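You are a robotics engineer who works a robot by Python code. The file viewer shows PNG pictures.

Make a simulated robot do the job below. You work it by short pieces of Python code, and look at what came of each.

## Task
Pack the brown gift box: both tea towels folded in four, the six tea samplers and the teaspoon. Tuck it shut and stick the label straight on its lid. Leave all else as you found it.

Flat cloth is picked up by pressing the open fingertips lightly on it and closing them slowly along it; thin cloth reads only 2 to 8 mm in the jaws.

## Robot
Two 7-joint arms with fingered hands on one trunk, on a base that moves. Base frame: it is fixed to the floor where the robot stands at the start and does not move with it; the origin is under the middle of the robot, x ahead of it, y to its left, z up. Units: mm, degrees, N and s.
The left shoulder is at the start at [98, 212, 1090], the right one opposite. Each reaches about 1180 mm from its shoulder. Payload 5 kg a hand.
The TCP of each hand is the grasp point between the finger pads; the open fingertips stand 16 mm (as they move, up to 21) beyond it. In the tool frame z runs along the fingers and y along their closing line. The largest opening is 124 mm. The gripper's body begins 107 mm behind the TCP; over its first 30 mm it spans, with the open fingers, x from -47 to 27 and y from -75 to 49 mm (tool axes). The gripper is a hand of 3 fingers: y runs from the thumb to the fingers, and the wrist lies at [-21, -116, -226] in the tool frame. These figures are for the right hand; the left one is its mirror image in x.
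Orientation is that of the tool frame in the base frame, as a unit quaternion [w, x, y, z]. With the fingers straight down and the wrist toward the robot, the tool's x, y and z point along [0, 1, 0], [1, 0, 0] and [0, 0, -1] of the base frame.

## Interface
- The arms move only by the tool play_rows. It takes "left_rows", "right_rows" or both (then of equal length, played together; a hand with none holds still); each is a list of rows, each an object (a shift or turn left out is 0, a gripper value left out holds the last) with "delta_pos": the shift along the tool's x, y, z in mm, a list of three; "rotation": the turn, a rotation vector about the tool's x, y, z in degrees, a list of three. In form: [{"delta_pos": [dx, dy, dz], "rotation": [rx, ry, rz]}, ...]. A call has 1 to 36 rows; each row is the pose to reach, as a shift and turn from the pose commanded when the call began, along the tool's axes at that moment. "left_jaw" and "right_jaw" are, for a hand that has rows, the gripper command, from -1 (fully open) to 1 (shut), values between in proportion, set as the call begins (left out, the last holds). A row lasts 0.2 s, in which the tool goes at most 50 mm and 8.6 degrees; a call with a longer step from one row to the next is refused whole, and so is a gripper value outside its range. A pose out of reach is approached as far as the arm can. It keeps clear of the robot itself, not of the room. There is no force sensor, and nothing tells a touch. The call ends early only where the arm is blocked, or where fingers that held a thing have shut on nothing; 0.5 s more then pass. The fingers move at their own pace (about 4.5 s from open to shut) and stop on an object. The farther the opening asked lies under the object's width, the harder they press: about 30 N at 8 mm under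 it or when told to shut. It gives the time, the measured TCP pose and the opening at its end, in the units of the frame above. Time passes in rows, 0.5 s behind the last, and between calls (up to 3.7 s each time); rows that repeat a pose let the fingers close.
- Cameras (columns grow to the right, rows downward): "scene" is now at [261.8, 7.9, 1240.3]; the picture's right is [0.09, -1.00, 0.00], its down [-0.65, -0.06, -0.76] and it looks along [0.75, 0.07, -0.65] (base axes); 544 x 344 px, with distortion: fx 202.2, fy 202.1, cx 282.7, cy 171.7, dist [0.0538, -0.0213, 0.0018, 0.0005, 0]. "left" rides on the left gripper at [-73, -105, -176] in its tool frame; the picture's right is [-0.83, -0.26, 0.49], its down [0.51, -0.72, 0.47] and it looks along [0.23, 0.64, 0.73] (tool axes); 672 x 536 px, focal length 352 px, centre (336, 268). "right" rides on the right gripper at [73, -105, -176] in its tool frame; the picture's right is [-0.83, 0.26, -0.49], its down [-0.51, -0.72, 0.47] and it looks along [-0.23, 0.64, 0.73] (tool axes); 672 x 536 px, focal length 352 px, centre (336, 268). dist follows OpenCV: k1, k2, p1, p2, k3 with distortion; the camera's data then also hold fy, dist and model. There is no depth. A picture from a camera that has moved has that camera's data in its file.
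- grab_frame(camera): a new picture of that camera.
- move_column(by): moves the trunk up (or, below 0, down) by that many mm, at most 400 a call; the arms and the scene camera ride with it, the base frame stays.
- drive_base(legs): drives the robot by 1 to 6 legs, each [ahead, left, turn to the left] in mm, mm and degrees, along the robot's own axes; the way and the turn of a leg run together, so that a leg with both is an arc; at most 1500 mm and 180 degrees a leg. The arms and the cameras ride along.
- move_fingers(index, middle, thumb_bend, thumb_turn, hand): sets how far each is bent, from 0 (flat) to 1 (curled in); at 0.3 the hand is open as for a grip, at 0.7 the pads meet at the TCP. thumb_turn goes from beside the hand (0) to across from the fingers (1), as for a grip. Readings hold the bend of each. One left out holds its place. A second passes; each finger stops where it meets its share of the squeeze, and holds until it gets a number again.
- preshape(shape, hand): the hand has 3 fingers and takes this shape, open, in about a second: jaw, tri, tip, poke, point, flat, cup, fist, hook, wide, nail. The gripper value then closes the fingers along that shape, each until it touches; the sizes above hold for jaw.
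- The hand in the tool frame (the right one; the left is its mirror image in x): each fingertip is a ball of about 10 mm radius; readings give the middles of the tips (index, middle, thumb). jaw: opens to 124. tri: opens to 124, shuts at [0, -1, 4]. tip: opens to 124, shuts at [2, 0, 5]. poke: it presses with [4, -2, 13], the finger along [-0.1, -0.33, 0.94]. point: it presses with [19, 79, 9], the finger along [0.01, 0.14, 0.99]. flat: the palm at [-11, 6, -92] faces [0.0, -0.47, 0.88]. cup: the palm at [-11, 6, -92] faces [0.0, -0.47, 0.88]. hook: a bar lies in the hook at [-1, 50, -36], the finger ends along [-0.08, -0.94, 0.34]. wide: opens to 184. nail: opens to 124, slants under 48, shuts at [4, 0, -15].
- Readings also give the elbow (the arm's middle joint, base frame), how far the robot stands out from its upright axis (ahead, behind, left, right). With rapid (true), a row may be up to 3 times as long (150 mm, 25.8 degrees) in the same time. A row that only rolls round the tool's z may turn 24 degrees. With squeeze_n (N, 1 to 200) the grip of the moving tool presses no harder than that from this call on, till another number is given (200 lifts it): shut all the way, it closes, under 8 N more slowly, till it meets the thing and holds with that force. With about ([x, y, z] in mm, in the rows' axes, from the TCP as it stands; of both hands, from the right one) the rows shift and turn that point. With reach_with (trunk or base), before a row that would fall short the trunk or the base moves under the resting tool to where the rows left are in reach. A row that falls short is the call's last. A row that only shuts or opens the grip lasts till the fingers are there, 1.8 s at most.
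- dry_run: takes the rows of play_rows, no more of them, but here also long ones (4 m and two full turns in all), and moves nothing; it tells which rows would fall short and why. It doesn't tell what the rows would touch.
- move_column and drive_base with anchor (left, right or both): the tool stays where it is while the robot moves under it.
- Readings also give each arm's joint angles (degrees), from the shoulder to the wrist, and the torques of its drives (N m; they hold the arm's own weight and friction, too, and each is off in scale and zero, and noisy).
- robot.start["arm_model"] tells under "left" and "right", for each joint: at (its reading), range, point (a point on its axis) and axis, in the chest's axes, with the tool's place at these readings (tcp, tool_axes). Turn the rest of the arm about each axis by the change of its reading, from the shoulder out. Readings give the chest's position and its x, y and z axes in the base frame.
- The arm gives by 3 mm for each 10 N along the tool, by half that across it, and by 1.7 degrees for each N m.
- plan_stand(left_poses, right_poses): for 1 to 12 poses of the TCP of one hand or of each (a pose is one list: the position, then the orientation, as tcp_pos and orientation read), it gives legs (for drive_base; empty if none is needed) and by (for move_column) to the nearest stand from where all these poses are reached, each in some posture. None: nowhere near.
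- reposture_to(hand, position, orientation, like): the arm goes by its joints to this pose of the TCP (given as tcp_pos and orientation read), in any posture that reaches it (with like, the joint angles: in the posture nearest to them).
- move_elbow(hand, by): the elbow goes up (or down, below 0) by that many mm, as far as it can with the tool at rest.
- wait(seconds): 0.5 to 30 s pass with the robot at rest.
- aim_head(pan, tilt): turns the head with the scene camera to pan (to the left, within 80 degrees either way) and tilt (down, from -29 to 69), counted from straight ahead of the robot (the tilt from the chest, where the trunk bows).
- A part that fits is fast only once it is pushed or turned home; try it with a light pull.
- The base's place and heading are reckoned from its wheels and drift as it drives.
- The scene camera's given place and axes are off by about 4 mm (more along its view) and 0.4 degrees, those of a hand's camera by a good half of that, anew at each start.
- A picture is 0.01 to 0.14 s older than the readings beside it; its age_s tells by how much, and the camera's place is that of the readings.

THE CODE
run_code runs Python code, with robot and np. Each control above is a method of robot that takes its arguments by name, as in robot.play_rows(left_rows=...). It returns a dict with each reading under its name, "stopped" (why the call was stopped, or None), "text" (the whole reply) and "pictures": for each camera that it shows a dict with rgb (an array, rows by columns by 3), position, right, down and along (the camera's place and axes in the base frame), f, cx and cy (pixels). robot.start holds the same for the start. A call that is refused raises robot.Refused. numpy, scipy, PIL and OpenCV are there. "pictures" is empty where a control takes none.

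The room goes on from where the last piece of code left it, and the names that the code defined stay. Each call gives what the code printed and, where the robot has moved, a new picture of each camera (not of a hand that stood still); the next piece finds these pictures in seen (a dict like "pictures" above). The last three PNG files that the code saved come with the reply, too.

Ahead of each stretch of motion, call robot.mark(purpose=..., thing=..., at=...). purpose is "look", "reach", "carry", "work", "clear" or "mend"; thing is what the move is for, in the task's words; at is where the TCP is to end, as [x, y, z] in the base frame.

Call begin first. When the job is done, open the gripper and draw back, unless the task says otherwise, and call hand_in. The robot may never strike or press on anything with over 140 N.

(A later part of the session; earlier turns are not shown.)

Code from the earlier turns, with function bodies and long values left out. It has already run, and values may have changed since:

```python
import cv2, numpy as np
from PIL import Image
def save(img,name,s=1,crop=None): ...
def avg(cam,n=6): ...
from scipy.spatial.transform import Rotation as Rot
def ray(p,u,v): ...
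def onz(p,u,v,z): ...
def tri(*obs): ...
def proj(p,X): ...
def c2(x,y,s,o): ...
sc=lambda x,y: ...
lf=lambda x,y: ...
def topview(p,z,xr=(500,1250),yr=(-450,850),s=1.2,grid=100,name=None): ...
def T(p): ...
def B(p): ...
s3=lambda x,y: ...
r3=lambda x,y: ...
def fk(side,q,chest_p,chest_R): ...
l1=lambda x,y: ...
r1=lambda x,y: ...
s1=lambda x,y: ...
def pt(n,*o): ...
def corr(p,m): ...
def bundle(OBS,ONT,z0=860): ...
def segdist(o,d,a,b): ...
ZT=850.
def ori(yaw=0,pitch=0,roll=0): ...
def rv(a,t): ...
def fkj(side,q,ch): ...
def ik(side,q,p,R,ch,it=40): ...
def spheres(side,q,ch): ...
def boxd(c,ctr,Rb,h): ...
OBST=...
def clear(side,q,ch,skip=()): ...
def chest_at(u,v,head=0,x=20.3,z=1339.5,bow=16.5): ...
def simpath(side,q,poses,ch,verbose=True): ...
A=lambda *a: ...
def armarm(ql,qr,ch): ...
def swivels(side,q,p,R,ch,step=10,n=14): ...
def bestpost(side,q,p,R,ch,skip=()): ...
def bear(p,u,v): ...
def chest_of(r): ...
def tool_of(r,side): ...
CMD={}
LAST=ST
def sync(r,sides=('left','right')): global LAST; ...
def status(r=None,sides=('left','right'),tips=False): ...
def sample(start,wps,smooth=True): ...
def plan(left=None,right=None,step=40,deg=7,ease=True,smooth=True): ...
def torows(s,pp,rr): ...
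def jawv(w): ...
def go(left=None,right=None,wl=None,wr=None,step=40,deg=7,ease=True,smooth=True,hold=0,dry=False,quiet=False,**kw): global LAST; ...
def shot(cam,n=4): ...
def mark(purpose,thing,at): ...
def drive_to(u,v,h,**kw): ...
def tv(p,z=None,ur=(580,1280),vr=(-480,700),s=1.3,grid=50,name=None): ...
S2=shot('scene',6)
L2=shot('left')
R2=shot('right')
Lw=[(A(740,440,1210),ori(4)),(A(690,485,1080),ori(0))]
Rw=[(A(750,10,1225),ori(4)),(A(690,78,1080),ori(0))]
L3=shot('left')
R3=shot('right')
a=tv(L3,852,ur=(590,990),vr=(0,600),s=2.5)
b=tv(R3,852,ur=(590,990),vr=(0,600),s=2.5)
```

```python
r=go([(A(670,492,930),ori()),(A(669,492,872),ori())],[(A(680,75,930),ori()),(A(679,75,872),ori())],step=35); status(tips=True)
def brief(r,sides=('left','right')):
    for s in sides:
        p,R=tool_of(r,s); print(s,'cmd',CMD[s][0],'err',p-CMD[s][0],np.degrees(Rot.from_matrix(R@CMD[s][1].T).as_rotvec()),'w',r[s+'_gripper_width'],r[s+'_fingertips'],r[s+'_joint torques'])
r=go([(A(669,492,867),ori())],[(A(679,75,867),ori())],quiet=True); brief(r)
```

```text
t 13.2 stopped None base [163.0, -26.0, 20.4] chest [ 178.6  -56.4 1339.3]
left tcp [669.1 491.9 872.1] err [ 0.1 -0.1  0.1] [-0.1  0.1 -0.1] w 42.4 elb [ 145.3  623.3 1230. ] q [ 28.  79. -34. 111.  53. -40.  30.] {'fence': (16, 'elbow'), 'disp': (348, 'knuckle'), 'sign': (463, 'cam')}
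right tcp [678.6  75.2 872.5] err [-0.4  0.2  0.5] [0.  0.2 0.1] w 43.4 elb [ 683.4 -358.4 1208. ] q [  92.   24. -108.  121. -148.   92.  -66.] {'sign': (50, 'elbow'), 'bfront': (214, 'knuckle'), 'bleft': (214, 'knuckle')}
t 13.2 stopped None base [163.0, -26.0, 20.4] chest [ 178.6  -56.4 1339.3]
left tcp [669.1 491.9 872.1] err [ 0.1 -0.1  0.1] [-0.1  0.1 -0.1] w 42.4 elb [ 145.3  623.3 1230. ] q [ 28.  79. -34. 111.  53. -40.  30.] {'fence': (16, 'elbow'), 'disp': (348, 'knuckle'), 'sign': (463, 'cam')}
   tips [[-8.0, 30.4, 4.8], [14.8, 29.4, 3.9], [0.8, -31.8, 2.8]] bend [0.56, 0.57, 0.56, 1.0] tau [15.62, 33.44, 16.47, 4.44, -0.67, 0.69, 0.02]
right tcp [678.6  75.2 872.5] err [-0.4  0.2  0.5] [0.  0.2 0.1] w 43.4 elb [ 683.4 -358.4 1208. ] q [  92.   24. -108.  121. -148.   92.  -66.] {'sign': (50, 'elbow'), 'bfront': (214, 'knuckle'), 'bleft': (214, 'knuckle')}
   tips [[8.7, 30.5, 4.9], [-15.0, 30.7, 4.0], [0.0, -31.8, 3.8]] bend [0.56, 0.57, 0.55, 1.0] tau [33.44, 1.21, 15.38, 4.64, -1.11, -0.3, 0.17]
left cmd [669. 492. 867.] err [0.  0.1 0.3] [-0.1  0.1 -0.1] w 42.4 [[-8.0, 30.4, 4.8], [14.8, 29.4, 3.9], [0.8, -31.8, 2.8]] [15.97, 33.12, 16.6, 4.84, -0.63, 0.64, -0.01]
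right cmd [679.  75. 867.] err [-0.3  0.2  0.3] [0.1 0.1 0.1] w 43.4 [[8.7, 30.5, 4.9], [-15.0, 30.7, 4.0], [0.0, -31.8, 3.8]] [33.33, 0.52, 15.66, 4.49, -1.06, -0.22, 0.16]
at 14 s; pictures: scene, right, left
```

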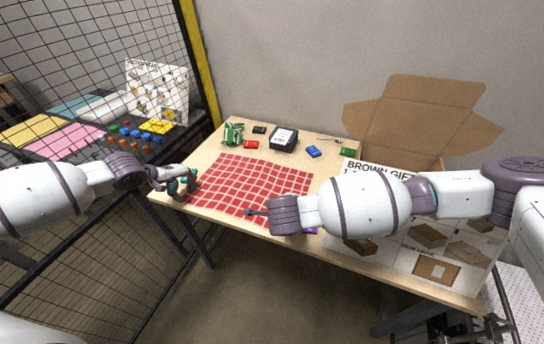

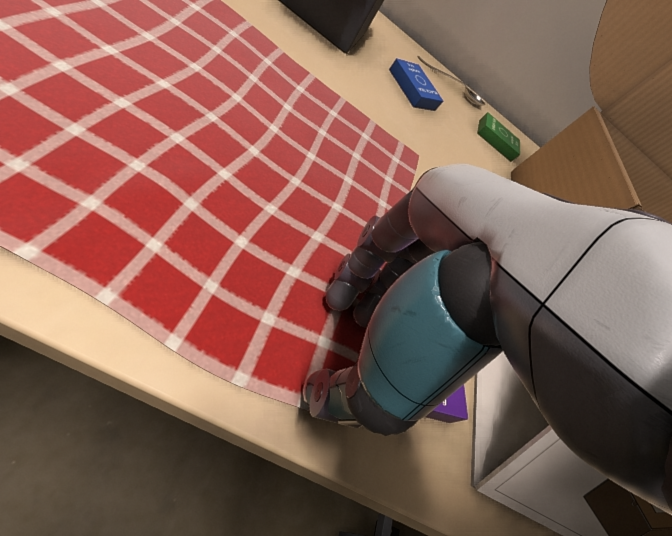

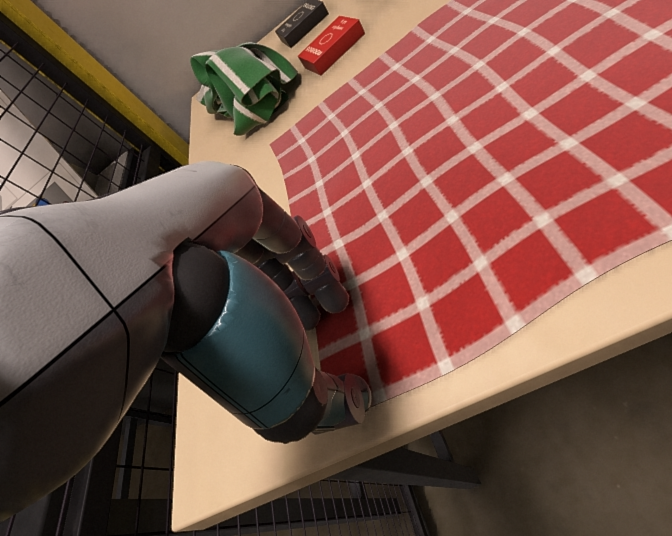

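```python
r=go([(A(669,492,864),ori())],[(A(679,75,864),ori())],quiet=True); brief(r)
L4=shot('left'); R4=shot('right')
for z in (846,850,854):
    print(z,T(onz(*(L4,514,325),z)),T(onz(*(L4,586,272),z)),T(onz(*(R4,174,343),z)),T(onz(*(R4,104,298),z)))
a=tv(L4,852,ur=(590,990),vr=(0,600),s=2.5); b=tv(L3,852,ur=(590,990),vr=(0,600),s=2.5)
Image.fromarray(cv2.addWeighted(a,.5,b,.5,0)).save('a.png')
```

```text
left cmd [669. 492. 864.] err [ 0.2 -0.   2.4] [ 0.   0.  -0.1] w 42.9 [[-8.0, 30.4, 4.8], [14.8, 29.4, 3.9], [0.8, -31.8, 2.8]] [13.68, 31.58, 14.24, 3.47, -0.5, 0.1, 0.0]
right cmd [679.  75. 864.] err [-1.   0.1  1.9] [0.1 0.1 0.1] w 43.4 [[8.7, 30.5, 4.9], [-15.0, 30.7, 4.0], [0.0, -31.8, 3.8]] [32.12, 0.99, 14.82, 4.33, -0.71, -0.48, 0.1]
846 [639.7 399.9 846. ] [647.6 356.3 846. ] [638.5 158.5 846. ] [643.4 200.  846. ]
850 [638.2 400.3 850. ] [645.9 357.6 850. ] [637.1 158.3 850. ] [641.9 199.  850. ]
854 [636.7 400.7 854. ] [644.3 358.9 854. ] [635.8 158.1 854. ] [640.5 198.  854. ]
at 14 s; pictures: scene, a.png
```

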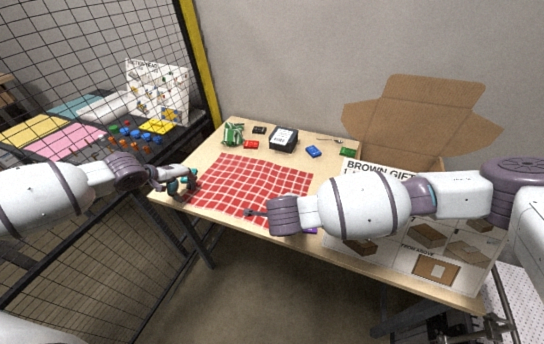

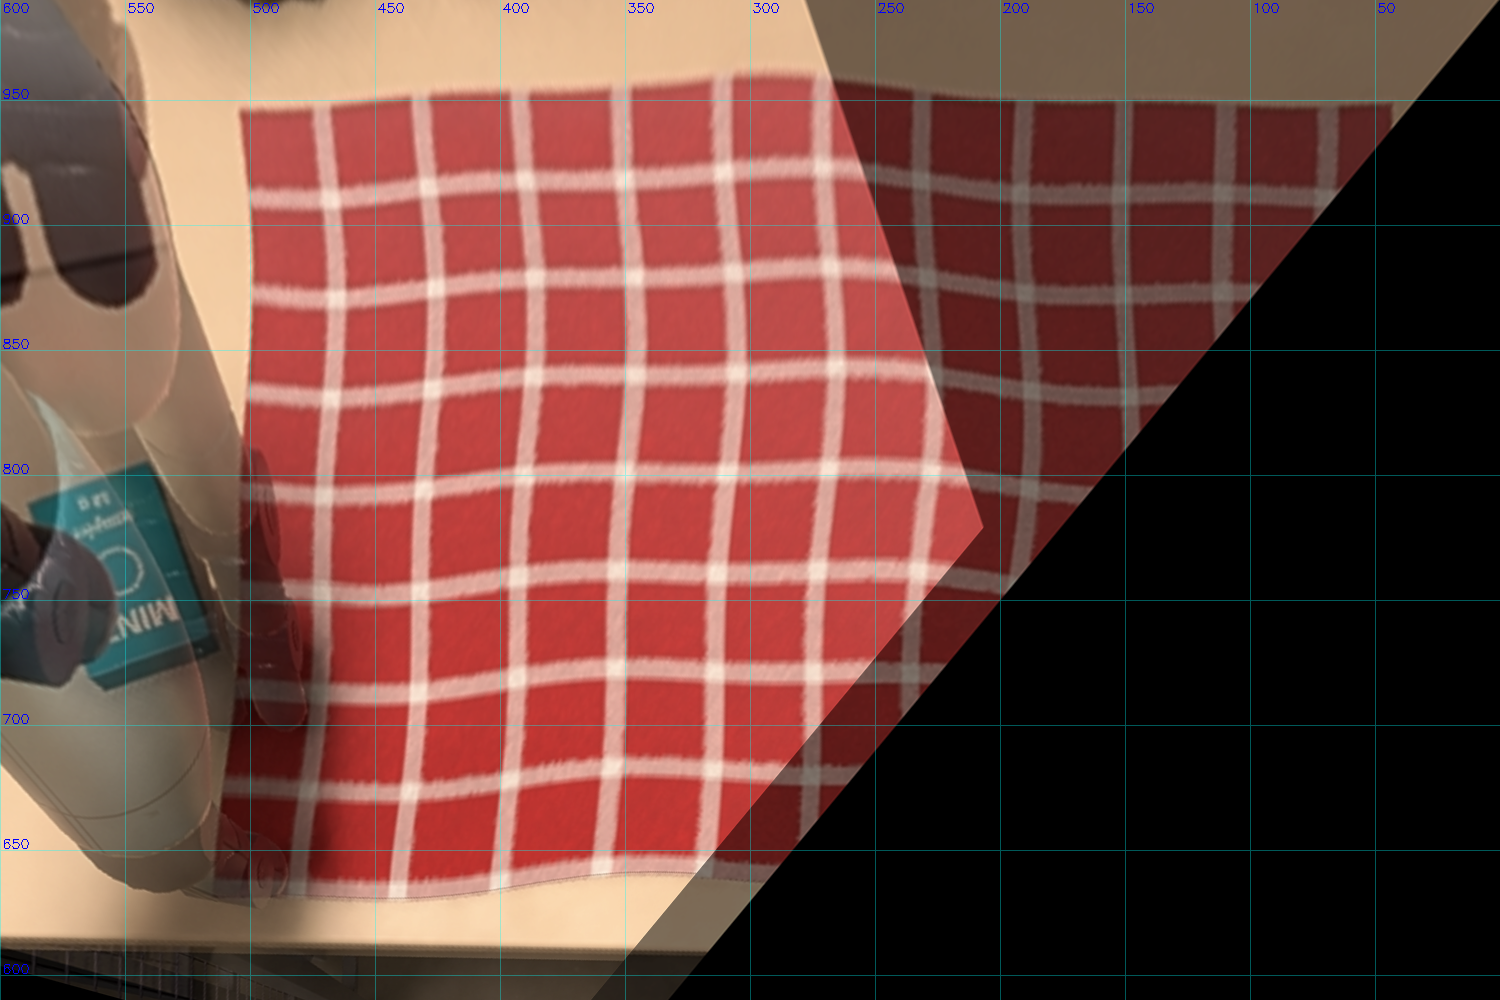

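```python
def grip(wl=None,wr=None,n=1,**kw):
    global LAST
    a={}
    if wl is not None: a['left_rows']=[{}]*n; a['left_jaw']=jawv(wl)
    if wr is not None: a['right_rows']=[{}]*n; a['right_jaw']=jawv(wr)
    r=robot.play_rows(**a,**kw); LAST=r; print('t',r['t'],r['stopped']); brief(r,[s for s,w in (('left',wl),('right',wr)) if w is not None]); return r
r=grip(0,0)
def handview(name='a.png',crop=(180,200,500,480),s=2.6,cams=('left','right')):
    ims=[cv2.resize(shot(c,1)['rgb'][crop[1]:crop[3],crop[0]:crop[2]],None,fx=s,fy=s,interpolation=cv2.INTER_CUBIC) for c in cams]
    Image.fromarray(np.hstack(ims)).save(name)
handview()
```

```text
t 17.3 None
left cmd [669. 492. 864.] err [ 0.6 -0.   4.1] [-0.1 -0.1  0.1] w 0.0 [[-9.8, 5.2, 6.3], [15.2, 0.4, 4.8], [-0.2, -11.1, 5.2]] [11.08, 31.7, 12.1, 3.25, -0.39, -0.2, -0.11]
right cmd [679.  75. 864.] err [-1.9 -0.1  1.9] [0.1 0.2 0.1] w 0.0 [[9.6, 3.3, 4.8], [-15.9, 0.0, 4.4], [0.3, -11.0, 2.4]] [32.59, 0.54, 13.61, 4.05, -0.79, -0.07, 0.06]
at 17 s; pictures: scene, right, left, a.png
```

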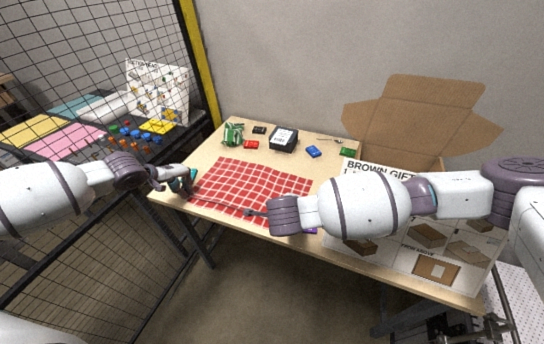

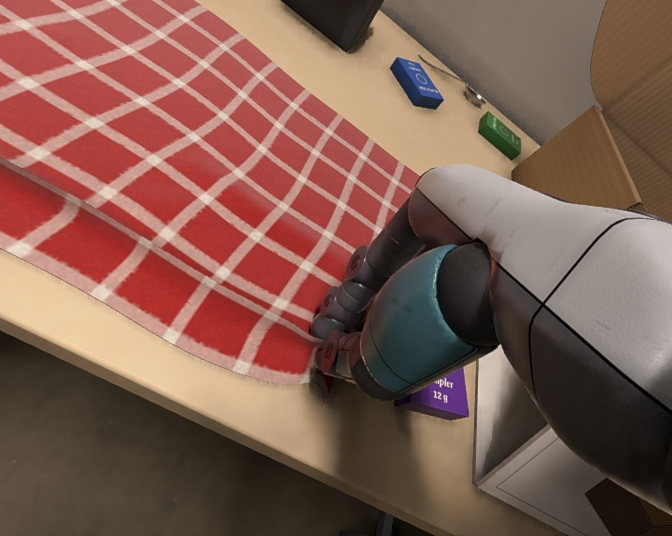

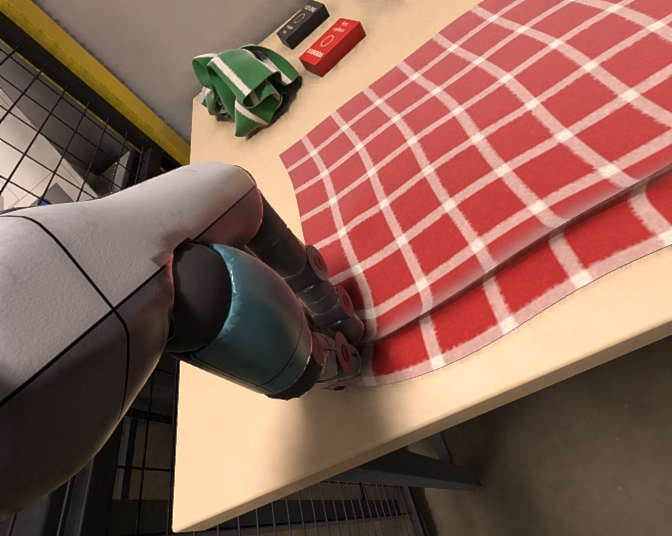

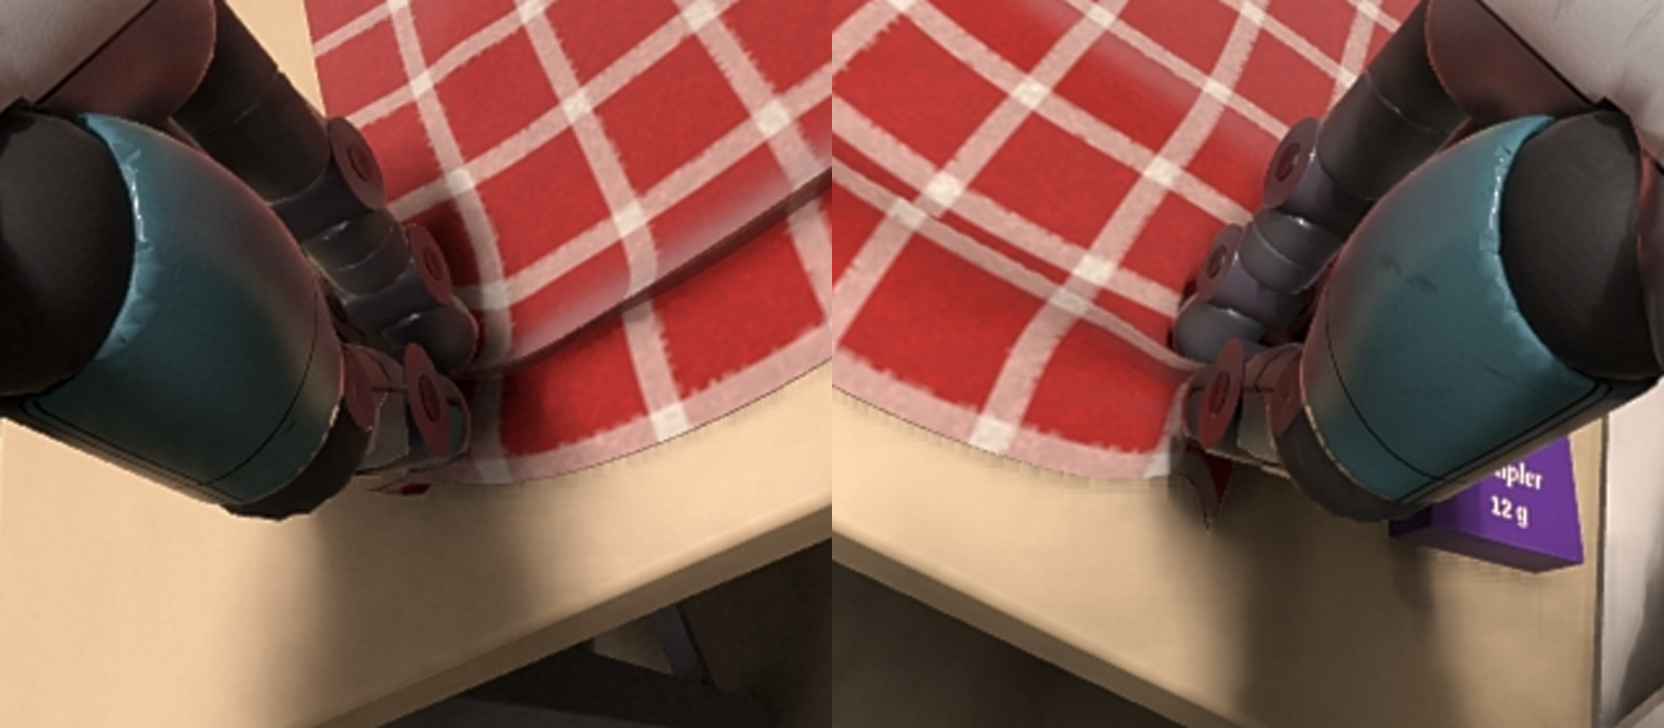

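```python
mark('work','red tea towel',[630,492,1000])
r=go([(A(662,492,900),ori()),(A(626,492,1000),ori())],[(A(670,75,900),ori()),(A(634,75,1000),ori())],step=22)
L5=shot('left'); R5=shot('right')
a=tv(L5,852,ur=(560,990),vr=(0,600),s=1.4); b=tv(R5,852,ur=(560,990),vr=(0,600),s=1.4)
Image.fromarray(np.hstack([a,b])).save('a.png')
```

```text
t 19.5 stopped None base [163.0, -26.0, 20.4] chest [ 178.9  -56.4 1339.4]
left tcp [ 626.2  491.9 1000. ] err [ 0.2 -0.1  0. ] [0.  0.2 0.1] w 0.0 elb [ 112.8  630.1 1381. ] q [ 29.  97. -32. 122.  64. -37.  35.] {'fence': (10, 'elbow'), 'disp': (412, 'knuckle'), 'sign': (504, 'cam')}
right tcp [ 633.6   75.4 1001. ] err [-0.4  0.4  1. ] [0.1 0.1 0.1] w 0.0 elb [ 700.9 -345.8 1290. ] q [ 102.   23. -102.  132. -135.  101.  -62.] {'sign': (105, 'elbow'), 'bfront': (269, 'knuckle'), 'bleft': (269, 'knuckle')}
at 21 s; pictures: scene, right, left, a.png
```

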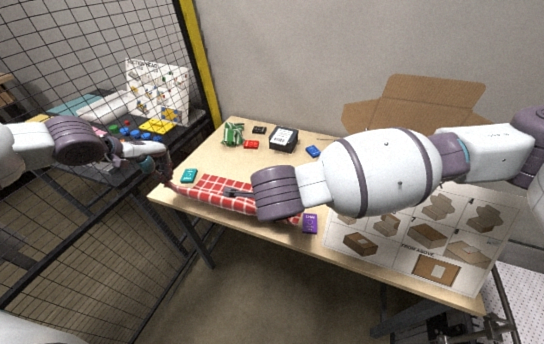

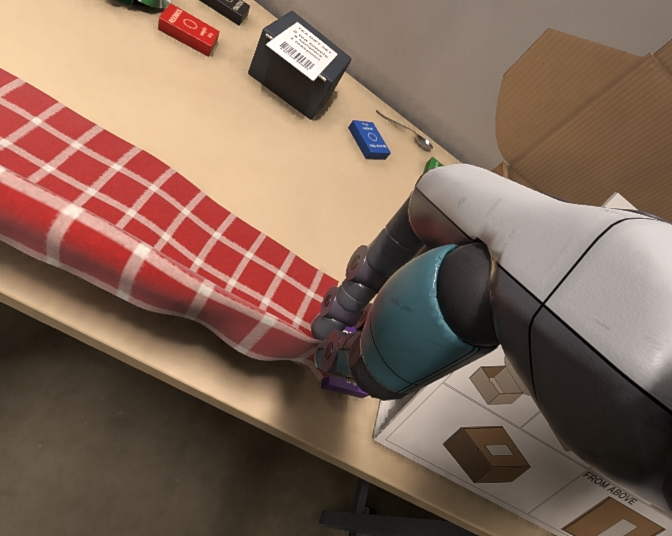

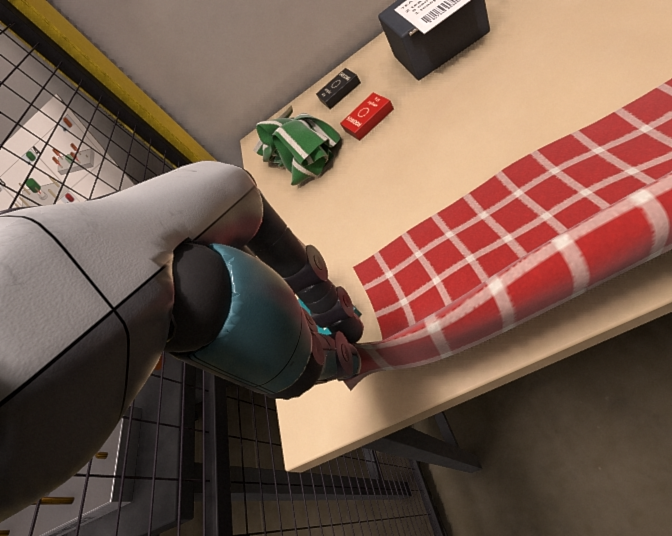

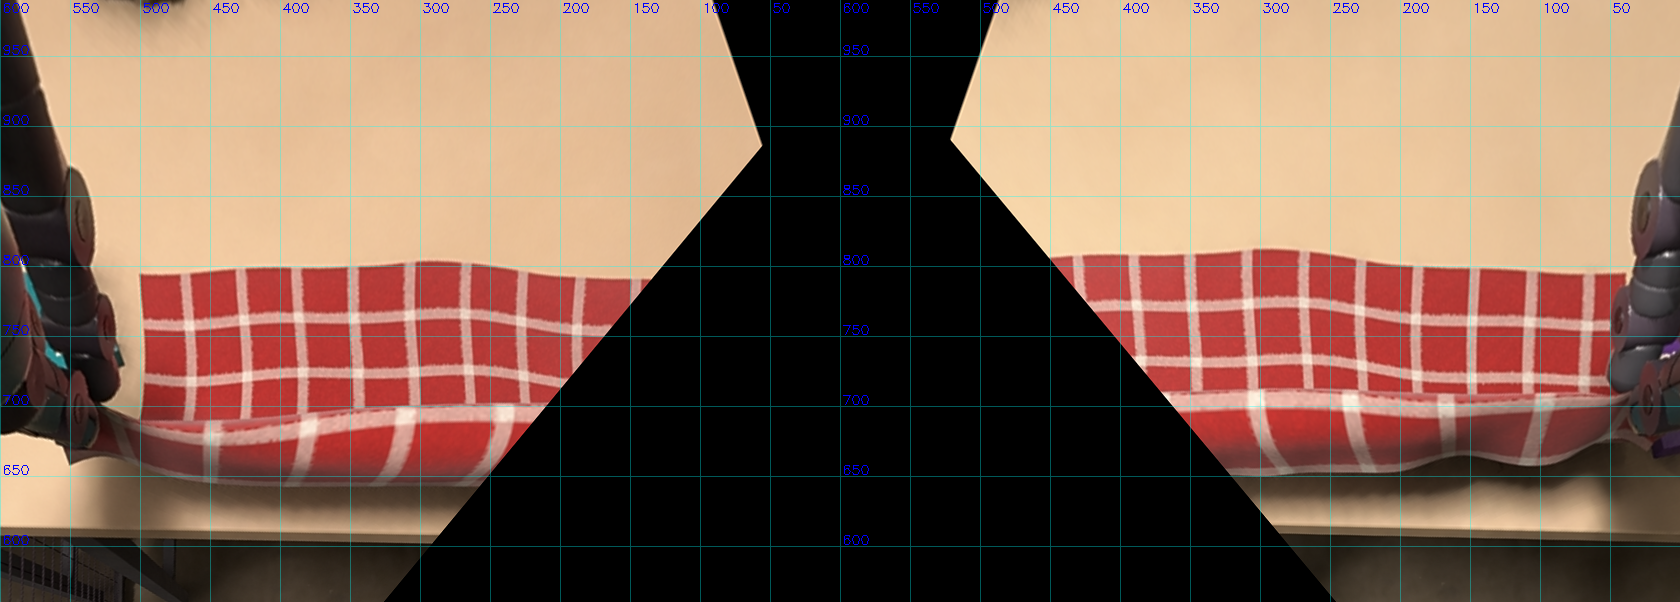

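```python
def both(pts,vl,vr,dl=0,dr=8,R=None,**kw):
    Rl=Rr=ori() if R is None else R
    return go([(A(u+dl,vl,z),Rl) for u,z in pts],[(A(u+dr,vr,z),Rr) for u,z in pts],**kw)
mark('work','red tea towel',[815,484,965])
r=both([(628,1090),(632,1145)],485,66,step=25)
S=shot('scene'); save(S['rgb'],'a.png',5,(120,100,360,260))
```

```text
t 22.9 stopped None base [163.0, -26.1, 20.4] chest [ 179.1  -56.8 1339. ]
left tcp [ 631.4  484.8 1145.3] err [-0.6 -0.2  0.3] [0.1 0.1 0.1] w 0.0 elb [  92.9  616.9 1445.2] q [ 34. 104. -22. 124.  83. -46.  27.] {'fence': (24, 'elbow'), 'disp': (474, 'knuckle'), 'sign': (532, 'knuckle')}
right tcp [ 640.    65.9 1146. ] err [-0.  -0.1  1. ] [0.3 0.2 0.1] w 0.0 elb [ 690.1 -363.9 1425.7] q [ 119.   25.  -95.  134. -115.   99.  -64.] {'sign': (164, 'knuckle'), 'lid': (337, 'elbow'), 'bfront': (339, 'knuckle')}
at 24 s; pictures: scene, right, left, a.png
```

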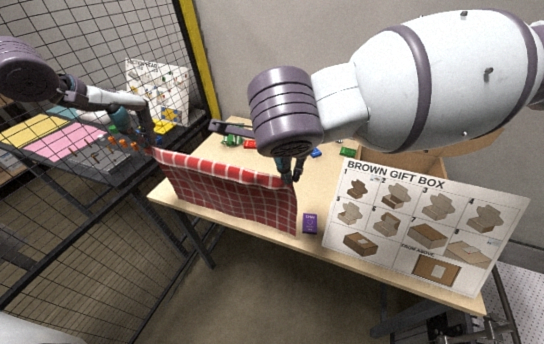

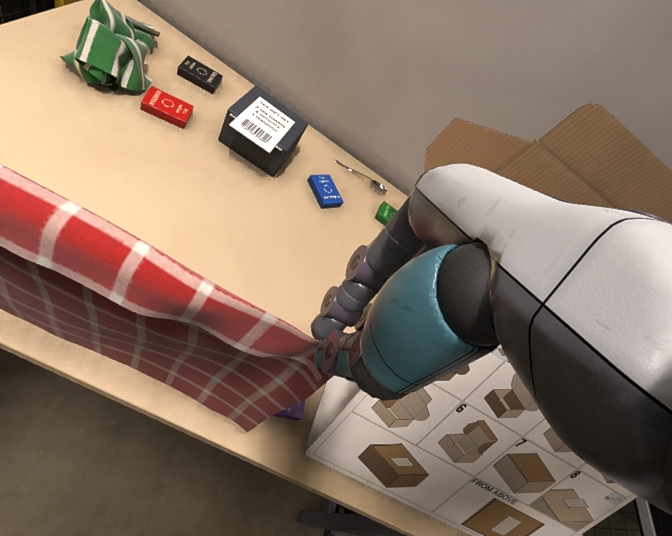

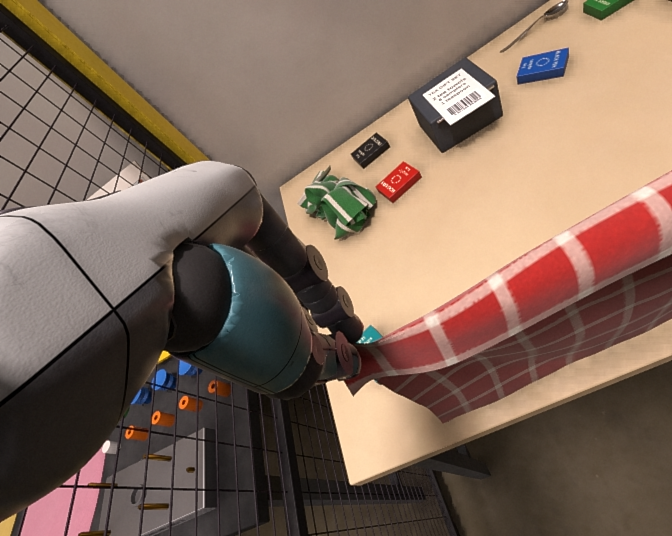

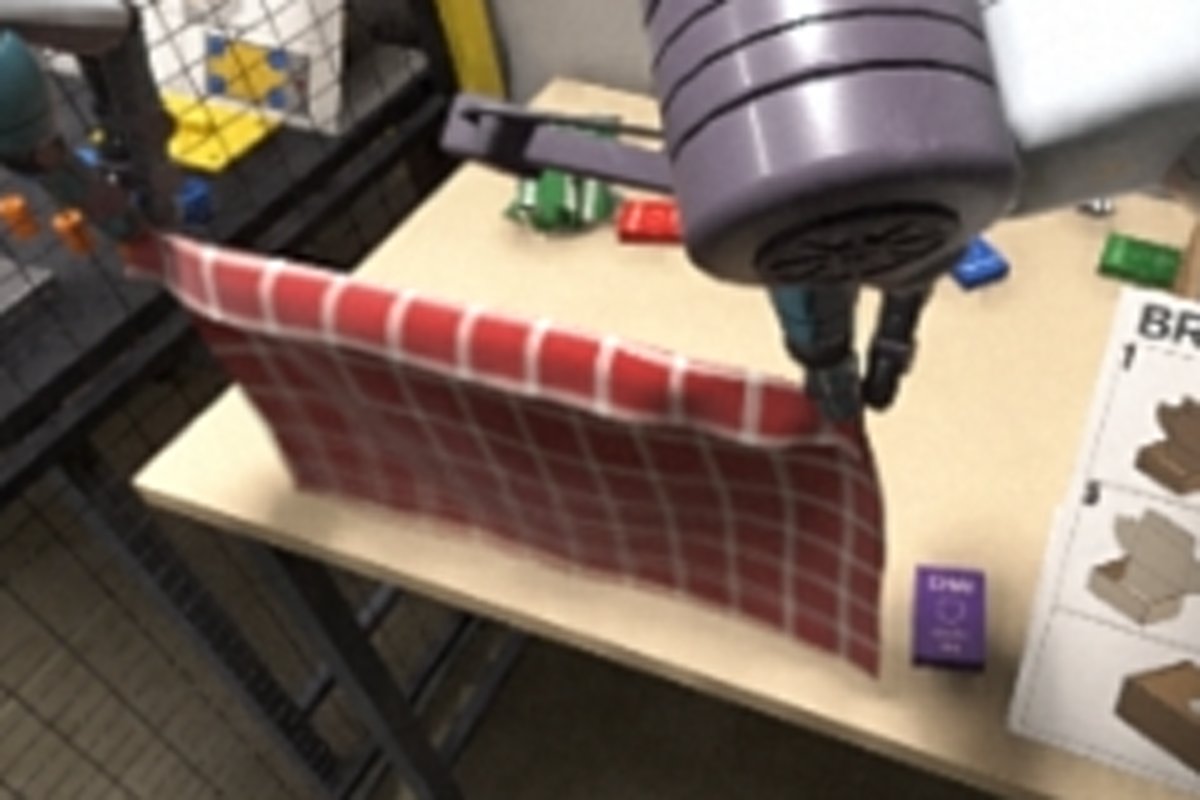

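```python
L=shot('left'); R=shot('right')
sx=lambda x,y:(S,*c2(x,y,5,(120,100)))
pt('BL',sx(298,490),(L,443,423)); pt('BR',sx(877,679),(R,248,433));
for ob in [(L,560,368),(L,640,333),(R,120,360),(R,20,320)]: print(T(onz(*ob,852)))
```

```text
BL [631.5 491.3 885.1] [4.4, 4.4]
BR [626.1  36.6 889.9] [0.1, 0.1]
[637.2 351.8 852. ]
[636.2 265.2 852. ]
[649.2 202.  852. ]
[643.8 309.9 852. ]
at 25 s; pictures: none, as the robot has not moved
```

```python
r=both([(643,1122),(680,1098),(750,1030),(815,962),(808,942),(775,930),(750,918)],488,69,step=20)
L=shot('left'); R=shot('right'); S=shot('scene')
def tv3(z=852,ur=(560,900),vr=(-20,600),s=1.35,name='a.png'):
    a=tv(L,z,ur=ur,vr=vr,s=s); b=tv(R,z,ur=ur,vr=vr,s=s); c=tv(S,z,ur=ur,vr=vr,s=s)
    Image.fromarray(np.vstack([np.hstack([a,b]),np.hstack([c,c*0])])).save(name)
tv3()
```

```text
t 28.9 stopped None base [163.0, -26.1, 20.4] chest [ 178.7  -56.7 1339.3]
left tcp [750.9 488.3 919. ] err [0.9 0.3 1. ] [ 0.1 -0.3 -0.1] w 0.0 elb [ 198.6  590.5 1133.9] q [ 35.  64. -23. 105.  55. -57.  18.] {'fence': (50, 'elbow'), 'disp': (286, 'knuckle'), 'sign': (446, 'cam')}
right tcp [757.5  69.4 918.5] err [-0.5  0.4  0.5] [0.2 0.1 0.1] w 0.0 elb [ 696.6 -368.5 1287.8] q [ 102.   26. -110.  116. -140.   83.  -70.] {'sign': (59, 'fore'), 'bfront': (163, 'knuckle'), 'bleft': (163, 'knuckle')}
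at 31 s; pictures: scene, right, left, a.png
```

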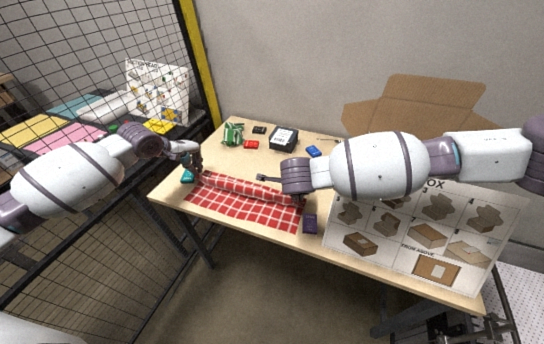

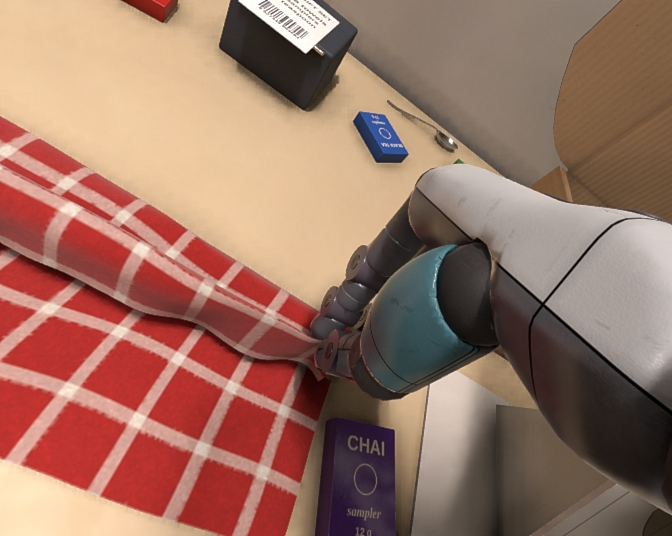

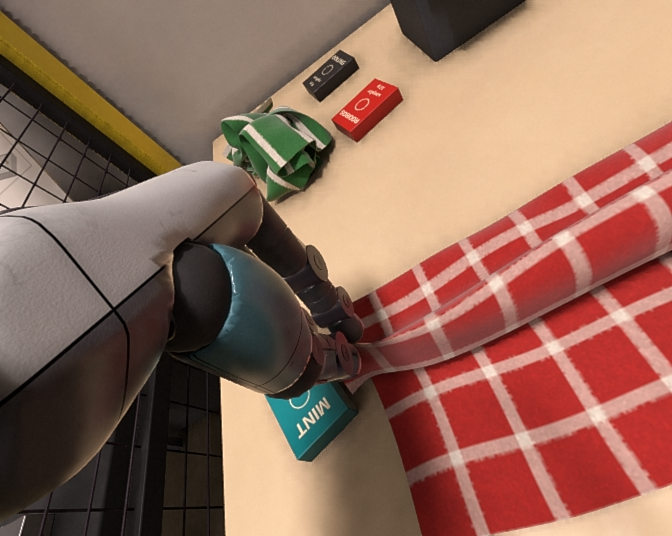

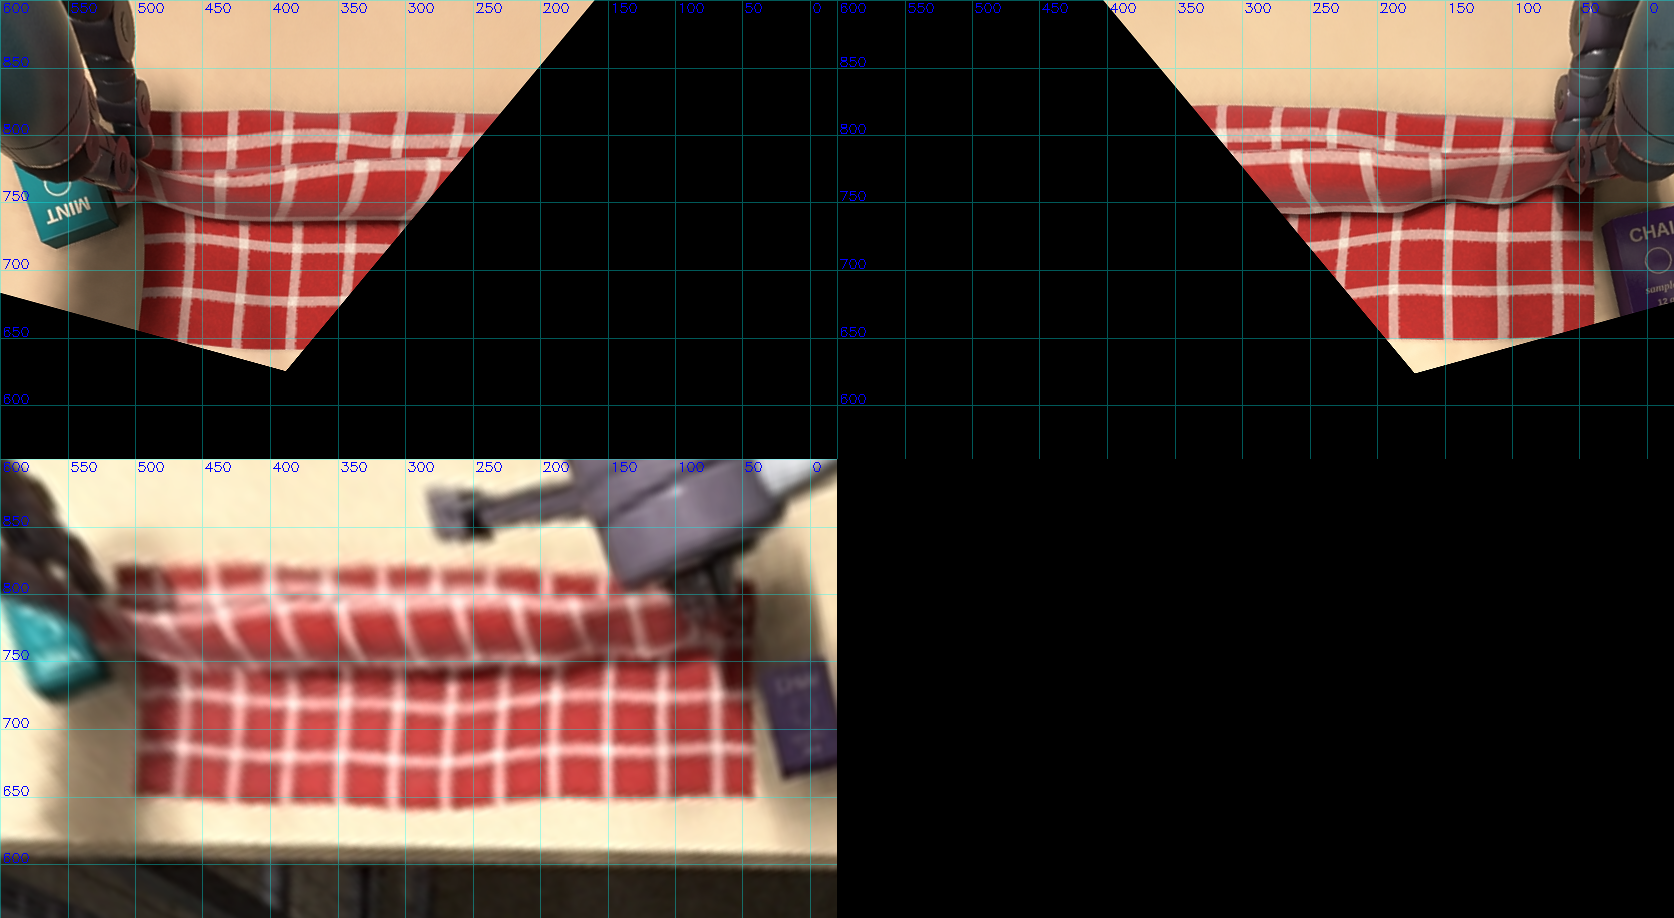

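```python
r=go([(A(722,481,904),ori()),(A(702,478,890),ori()),(A(703,478,873),ori())],[(A(726,63,904),ori()),(A(705,60,890),ori()),(A(706,60,873),ori())],step=14,quiet=True); brief(r)
mark('clear','red tea towel',[690,478,940])
r=go([(A(685,478,873),ori())],[(A(688,60,873),ori())],wl=42,wr=42,step=3,ease=False,quiet=True); brief(r)
r=go([(A(685,478,960),ori())],[(A(688,60,960),ori())],step=25)
L=shot('left'); R=shot('right'); S=shot('scene'); tv3(854)
```

```text
left cmd [703. 478. 873.] err [-0.1 -0.4  0. ] [-0.  -0.2 -0.1] w 0.0 [[-9.8, 5.2, 6.3], [15.9, -2.0, 2.8], [-0.5, -11.8, 5.6]] [16.86, 32.02, 16.37, 6.13, -0.89, 0.51, -0.01]
right cmd [706.  60. 873.] err [-0.8  0.4  1.9] [0.1 0.1 0.3] w 0.0 [[9.6, 3.3, 4.8], [-16.1, 0.2, 2.7], [0.3, -11.0, 2.4]] [32.84, 2.02, 13.98, 3.19, -0.41, -0.18, 0.11]
left cmd [685. 478. 873.] err [0.6 0.3 0.5] [ 0.1 -0.2 -0.1] w 42.4 [[-7.9, 30.0, 5.5], [16.2, 30.6, 5.0], [-0.1, -31.5, 3.8]] [16.72, 31.82, 15.88, 6.07, -0.52, 0.66, -0.01]
right cmd [688.  60. 873.] err [-0.8  0.9  1.3] [0.1 0.1 0.1] w 41.9 [[7.8, 30.6, 4.0], [-15.3, 30.7, 5.0], [-0.1, -32.3, 4.5]] [34.62, -0.33, 15.35, 3.4, -0.86, -0.2, 0.15]
t 39.6 stopped None base [163.0, -26.1, 20.4] chest [ 178.8  -56.6 1338.9]
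left tcp [684.8 478.  959.6] err [-0.2 -0.  -0.4] [ 0.1 -0.1 -0.1] w 42.4 elb [ 143.2  619.  1212. ] q [ 23.  76. -16. 116.  58. -53.  26.] {'fence': (21, 'elbow'), 'disp': (345, 'knuckle'), 'sign': (461, 'cam')}
right tcp [686.7  59.9 960.2] err [-1.3 -0.1  0.2] [0.3 0.2 0.1] w 41.9 elb [ 696.9 -370.3 1303.9] q [ 104.   26. -109.  127. -138.   91.  -64.] {'sign': (74, 'knuckle'), 'bfront': (208, 'knuckle'), 'bleft': (208, 'knuckle')}
at 40 s; pictures: scene, right, left, a.png
```

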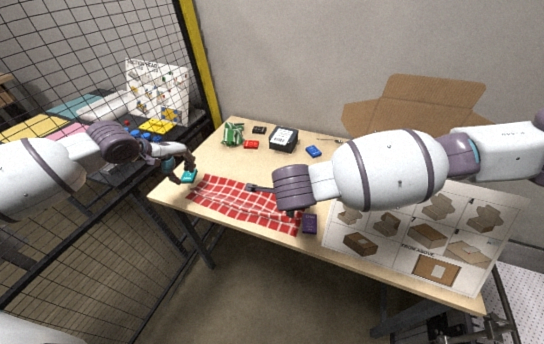

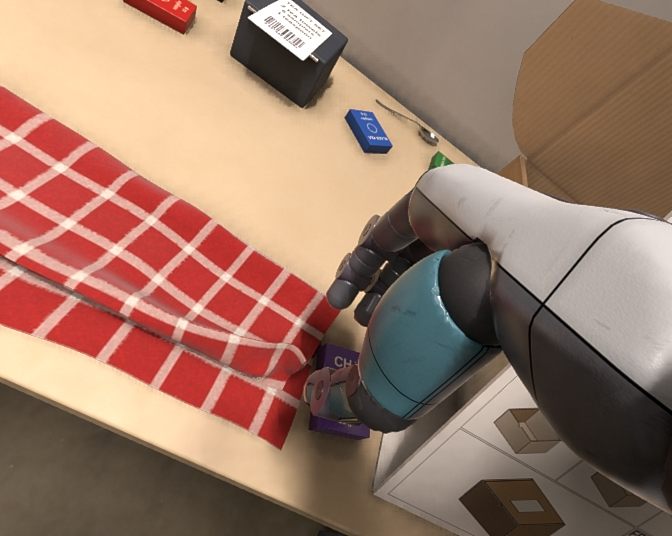

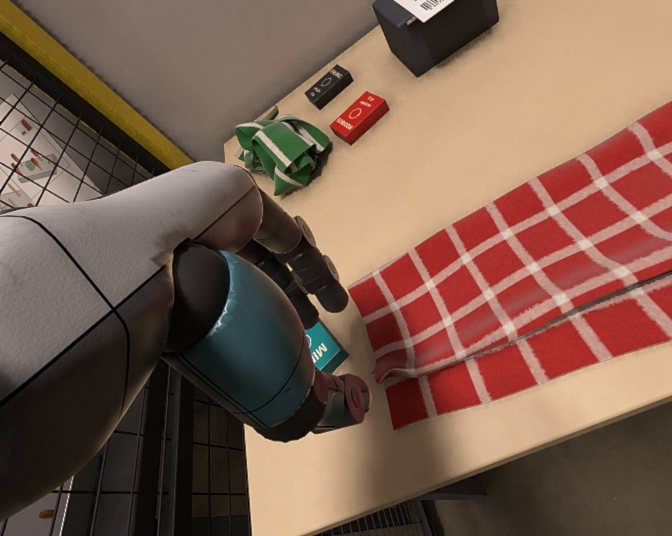

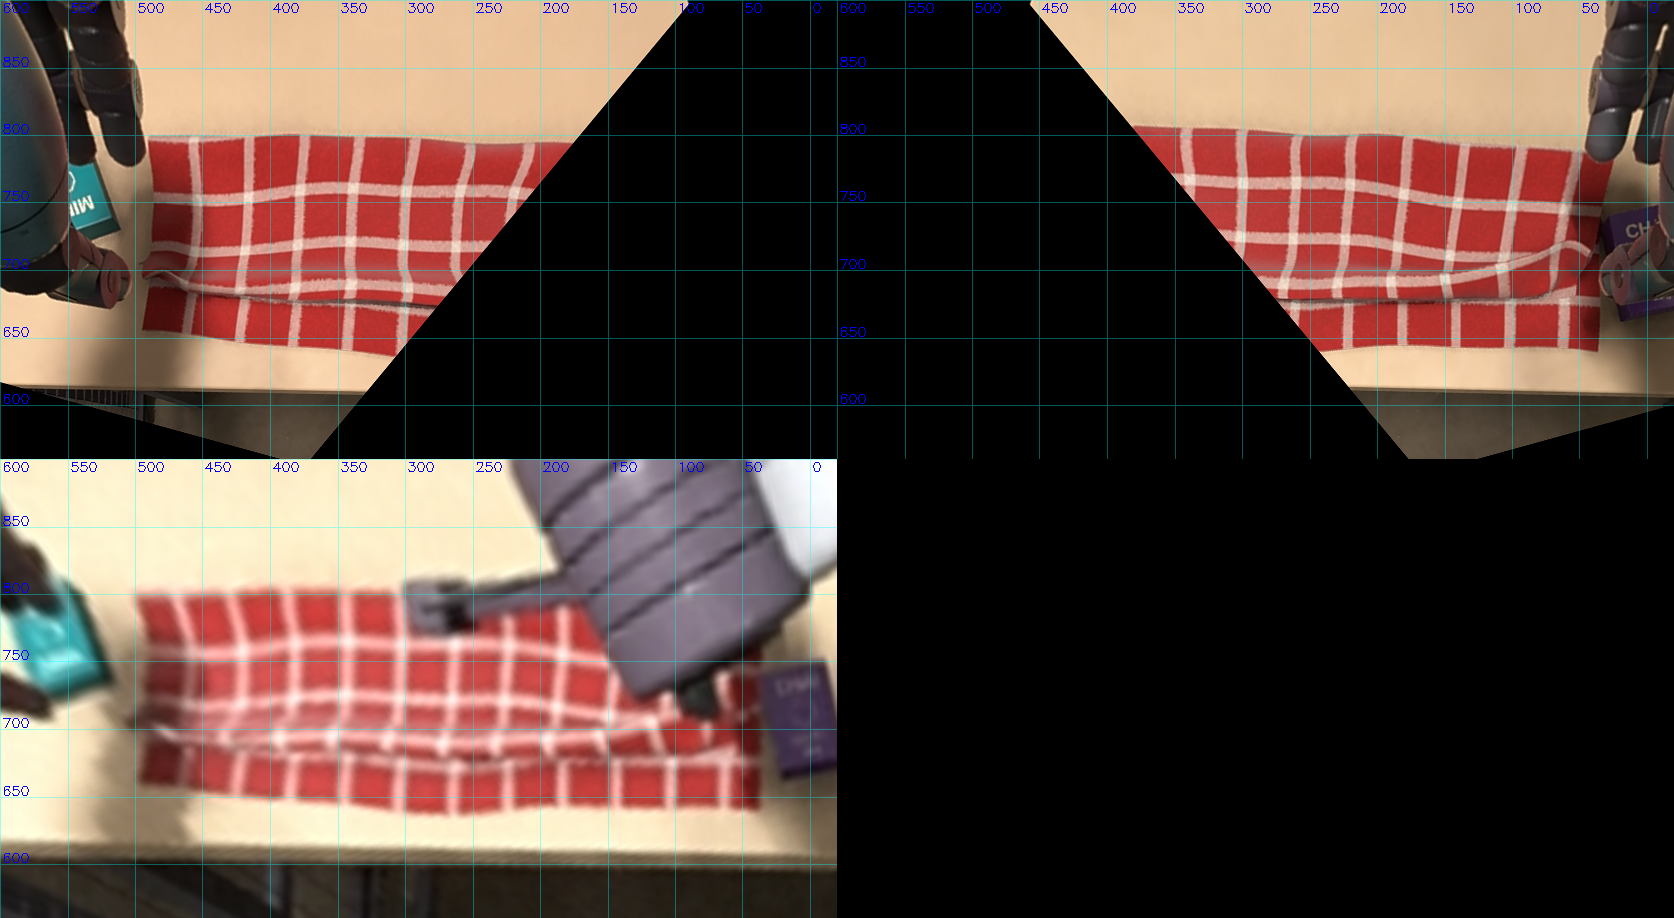

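```python
save(L['rgb'],'a.png',5,(350,220,672,450)); save(R['rgb'],'b.png',5,(0,220,335,460))
```

```text
at 40 s; pictures: a.png, b.png
```

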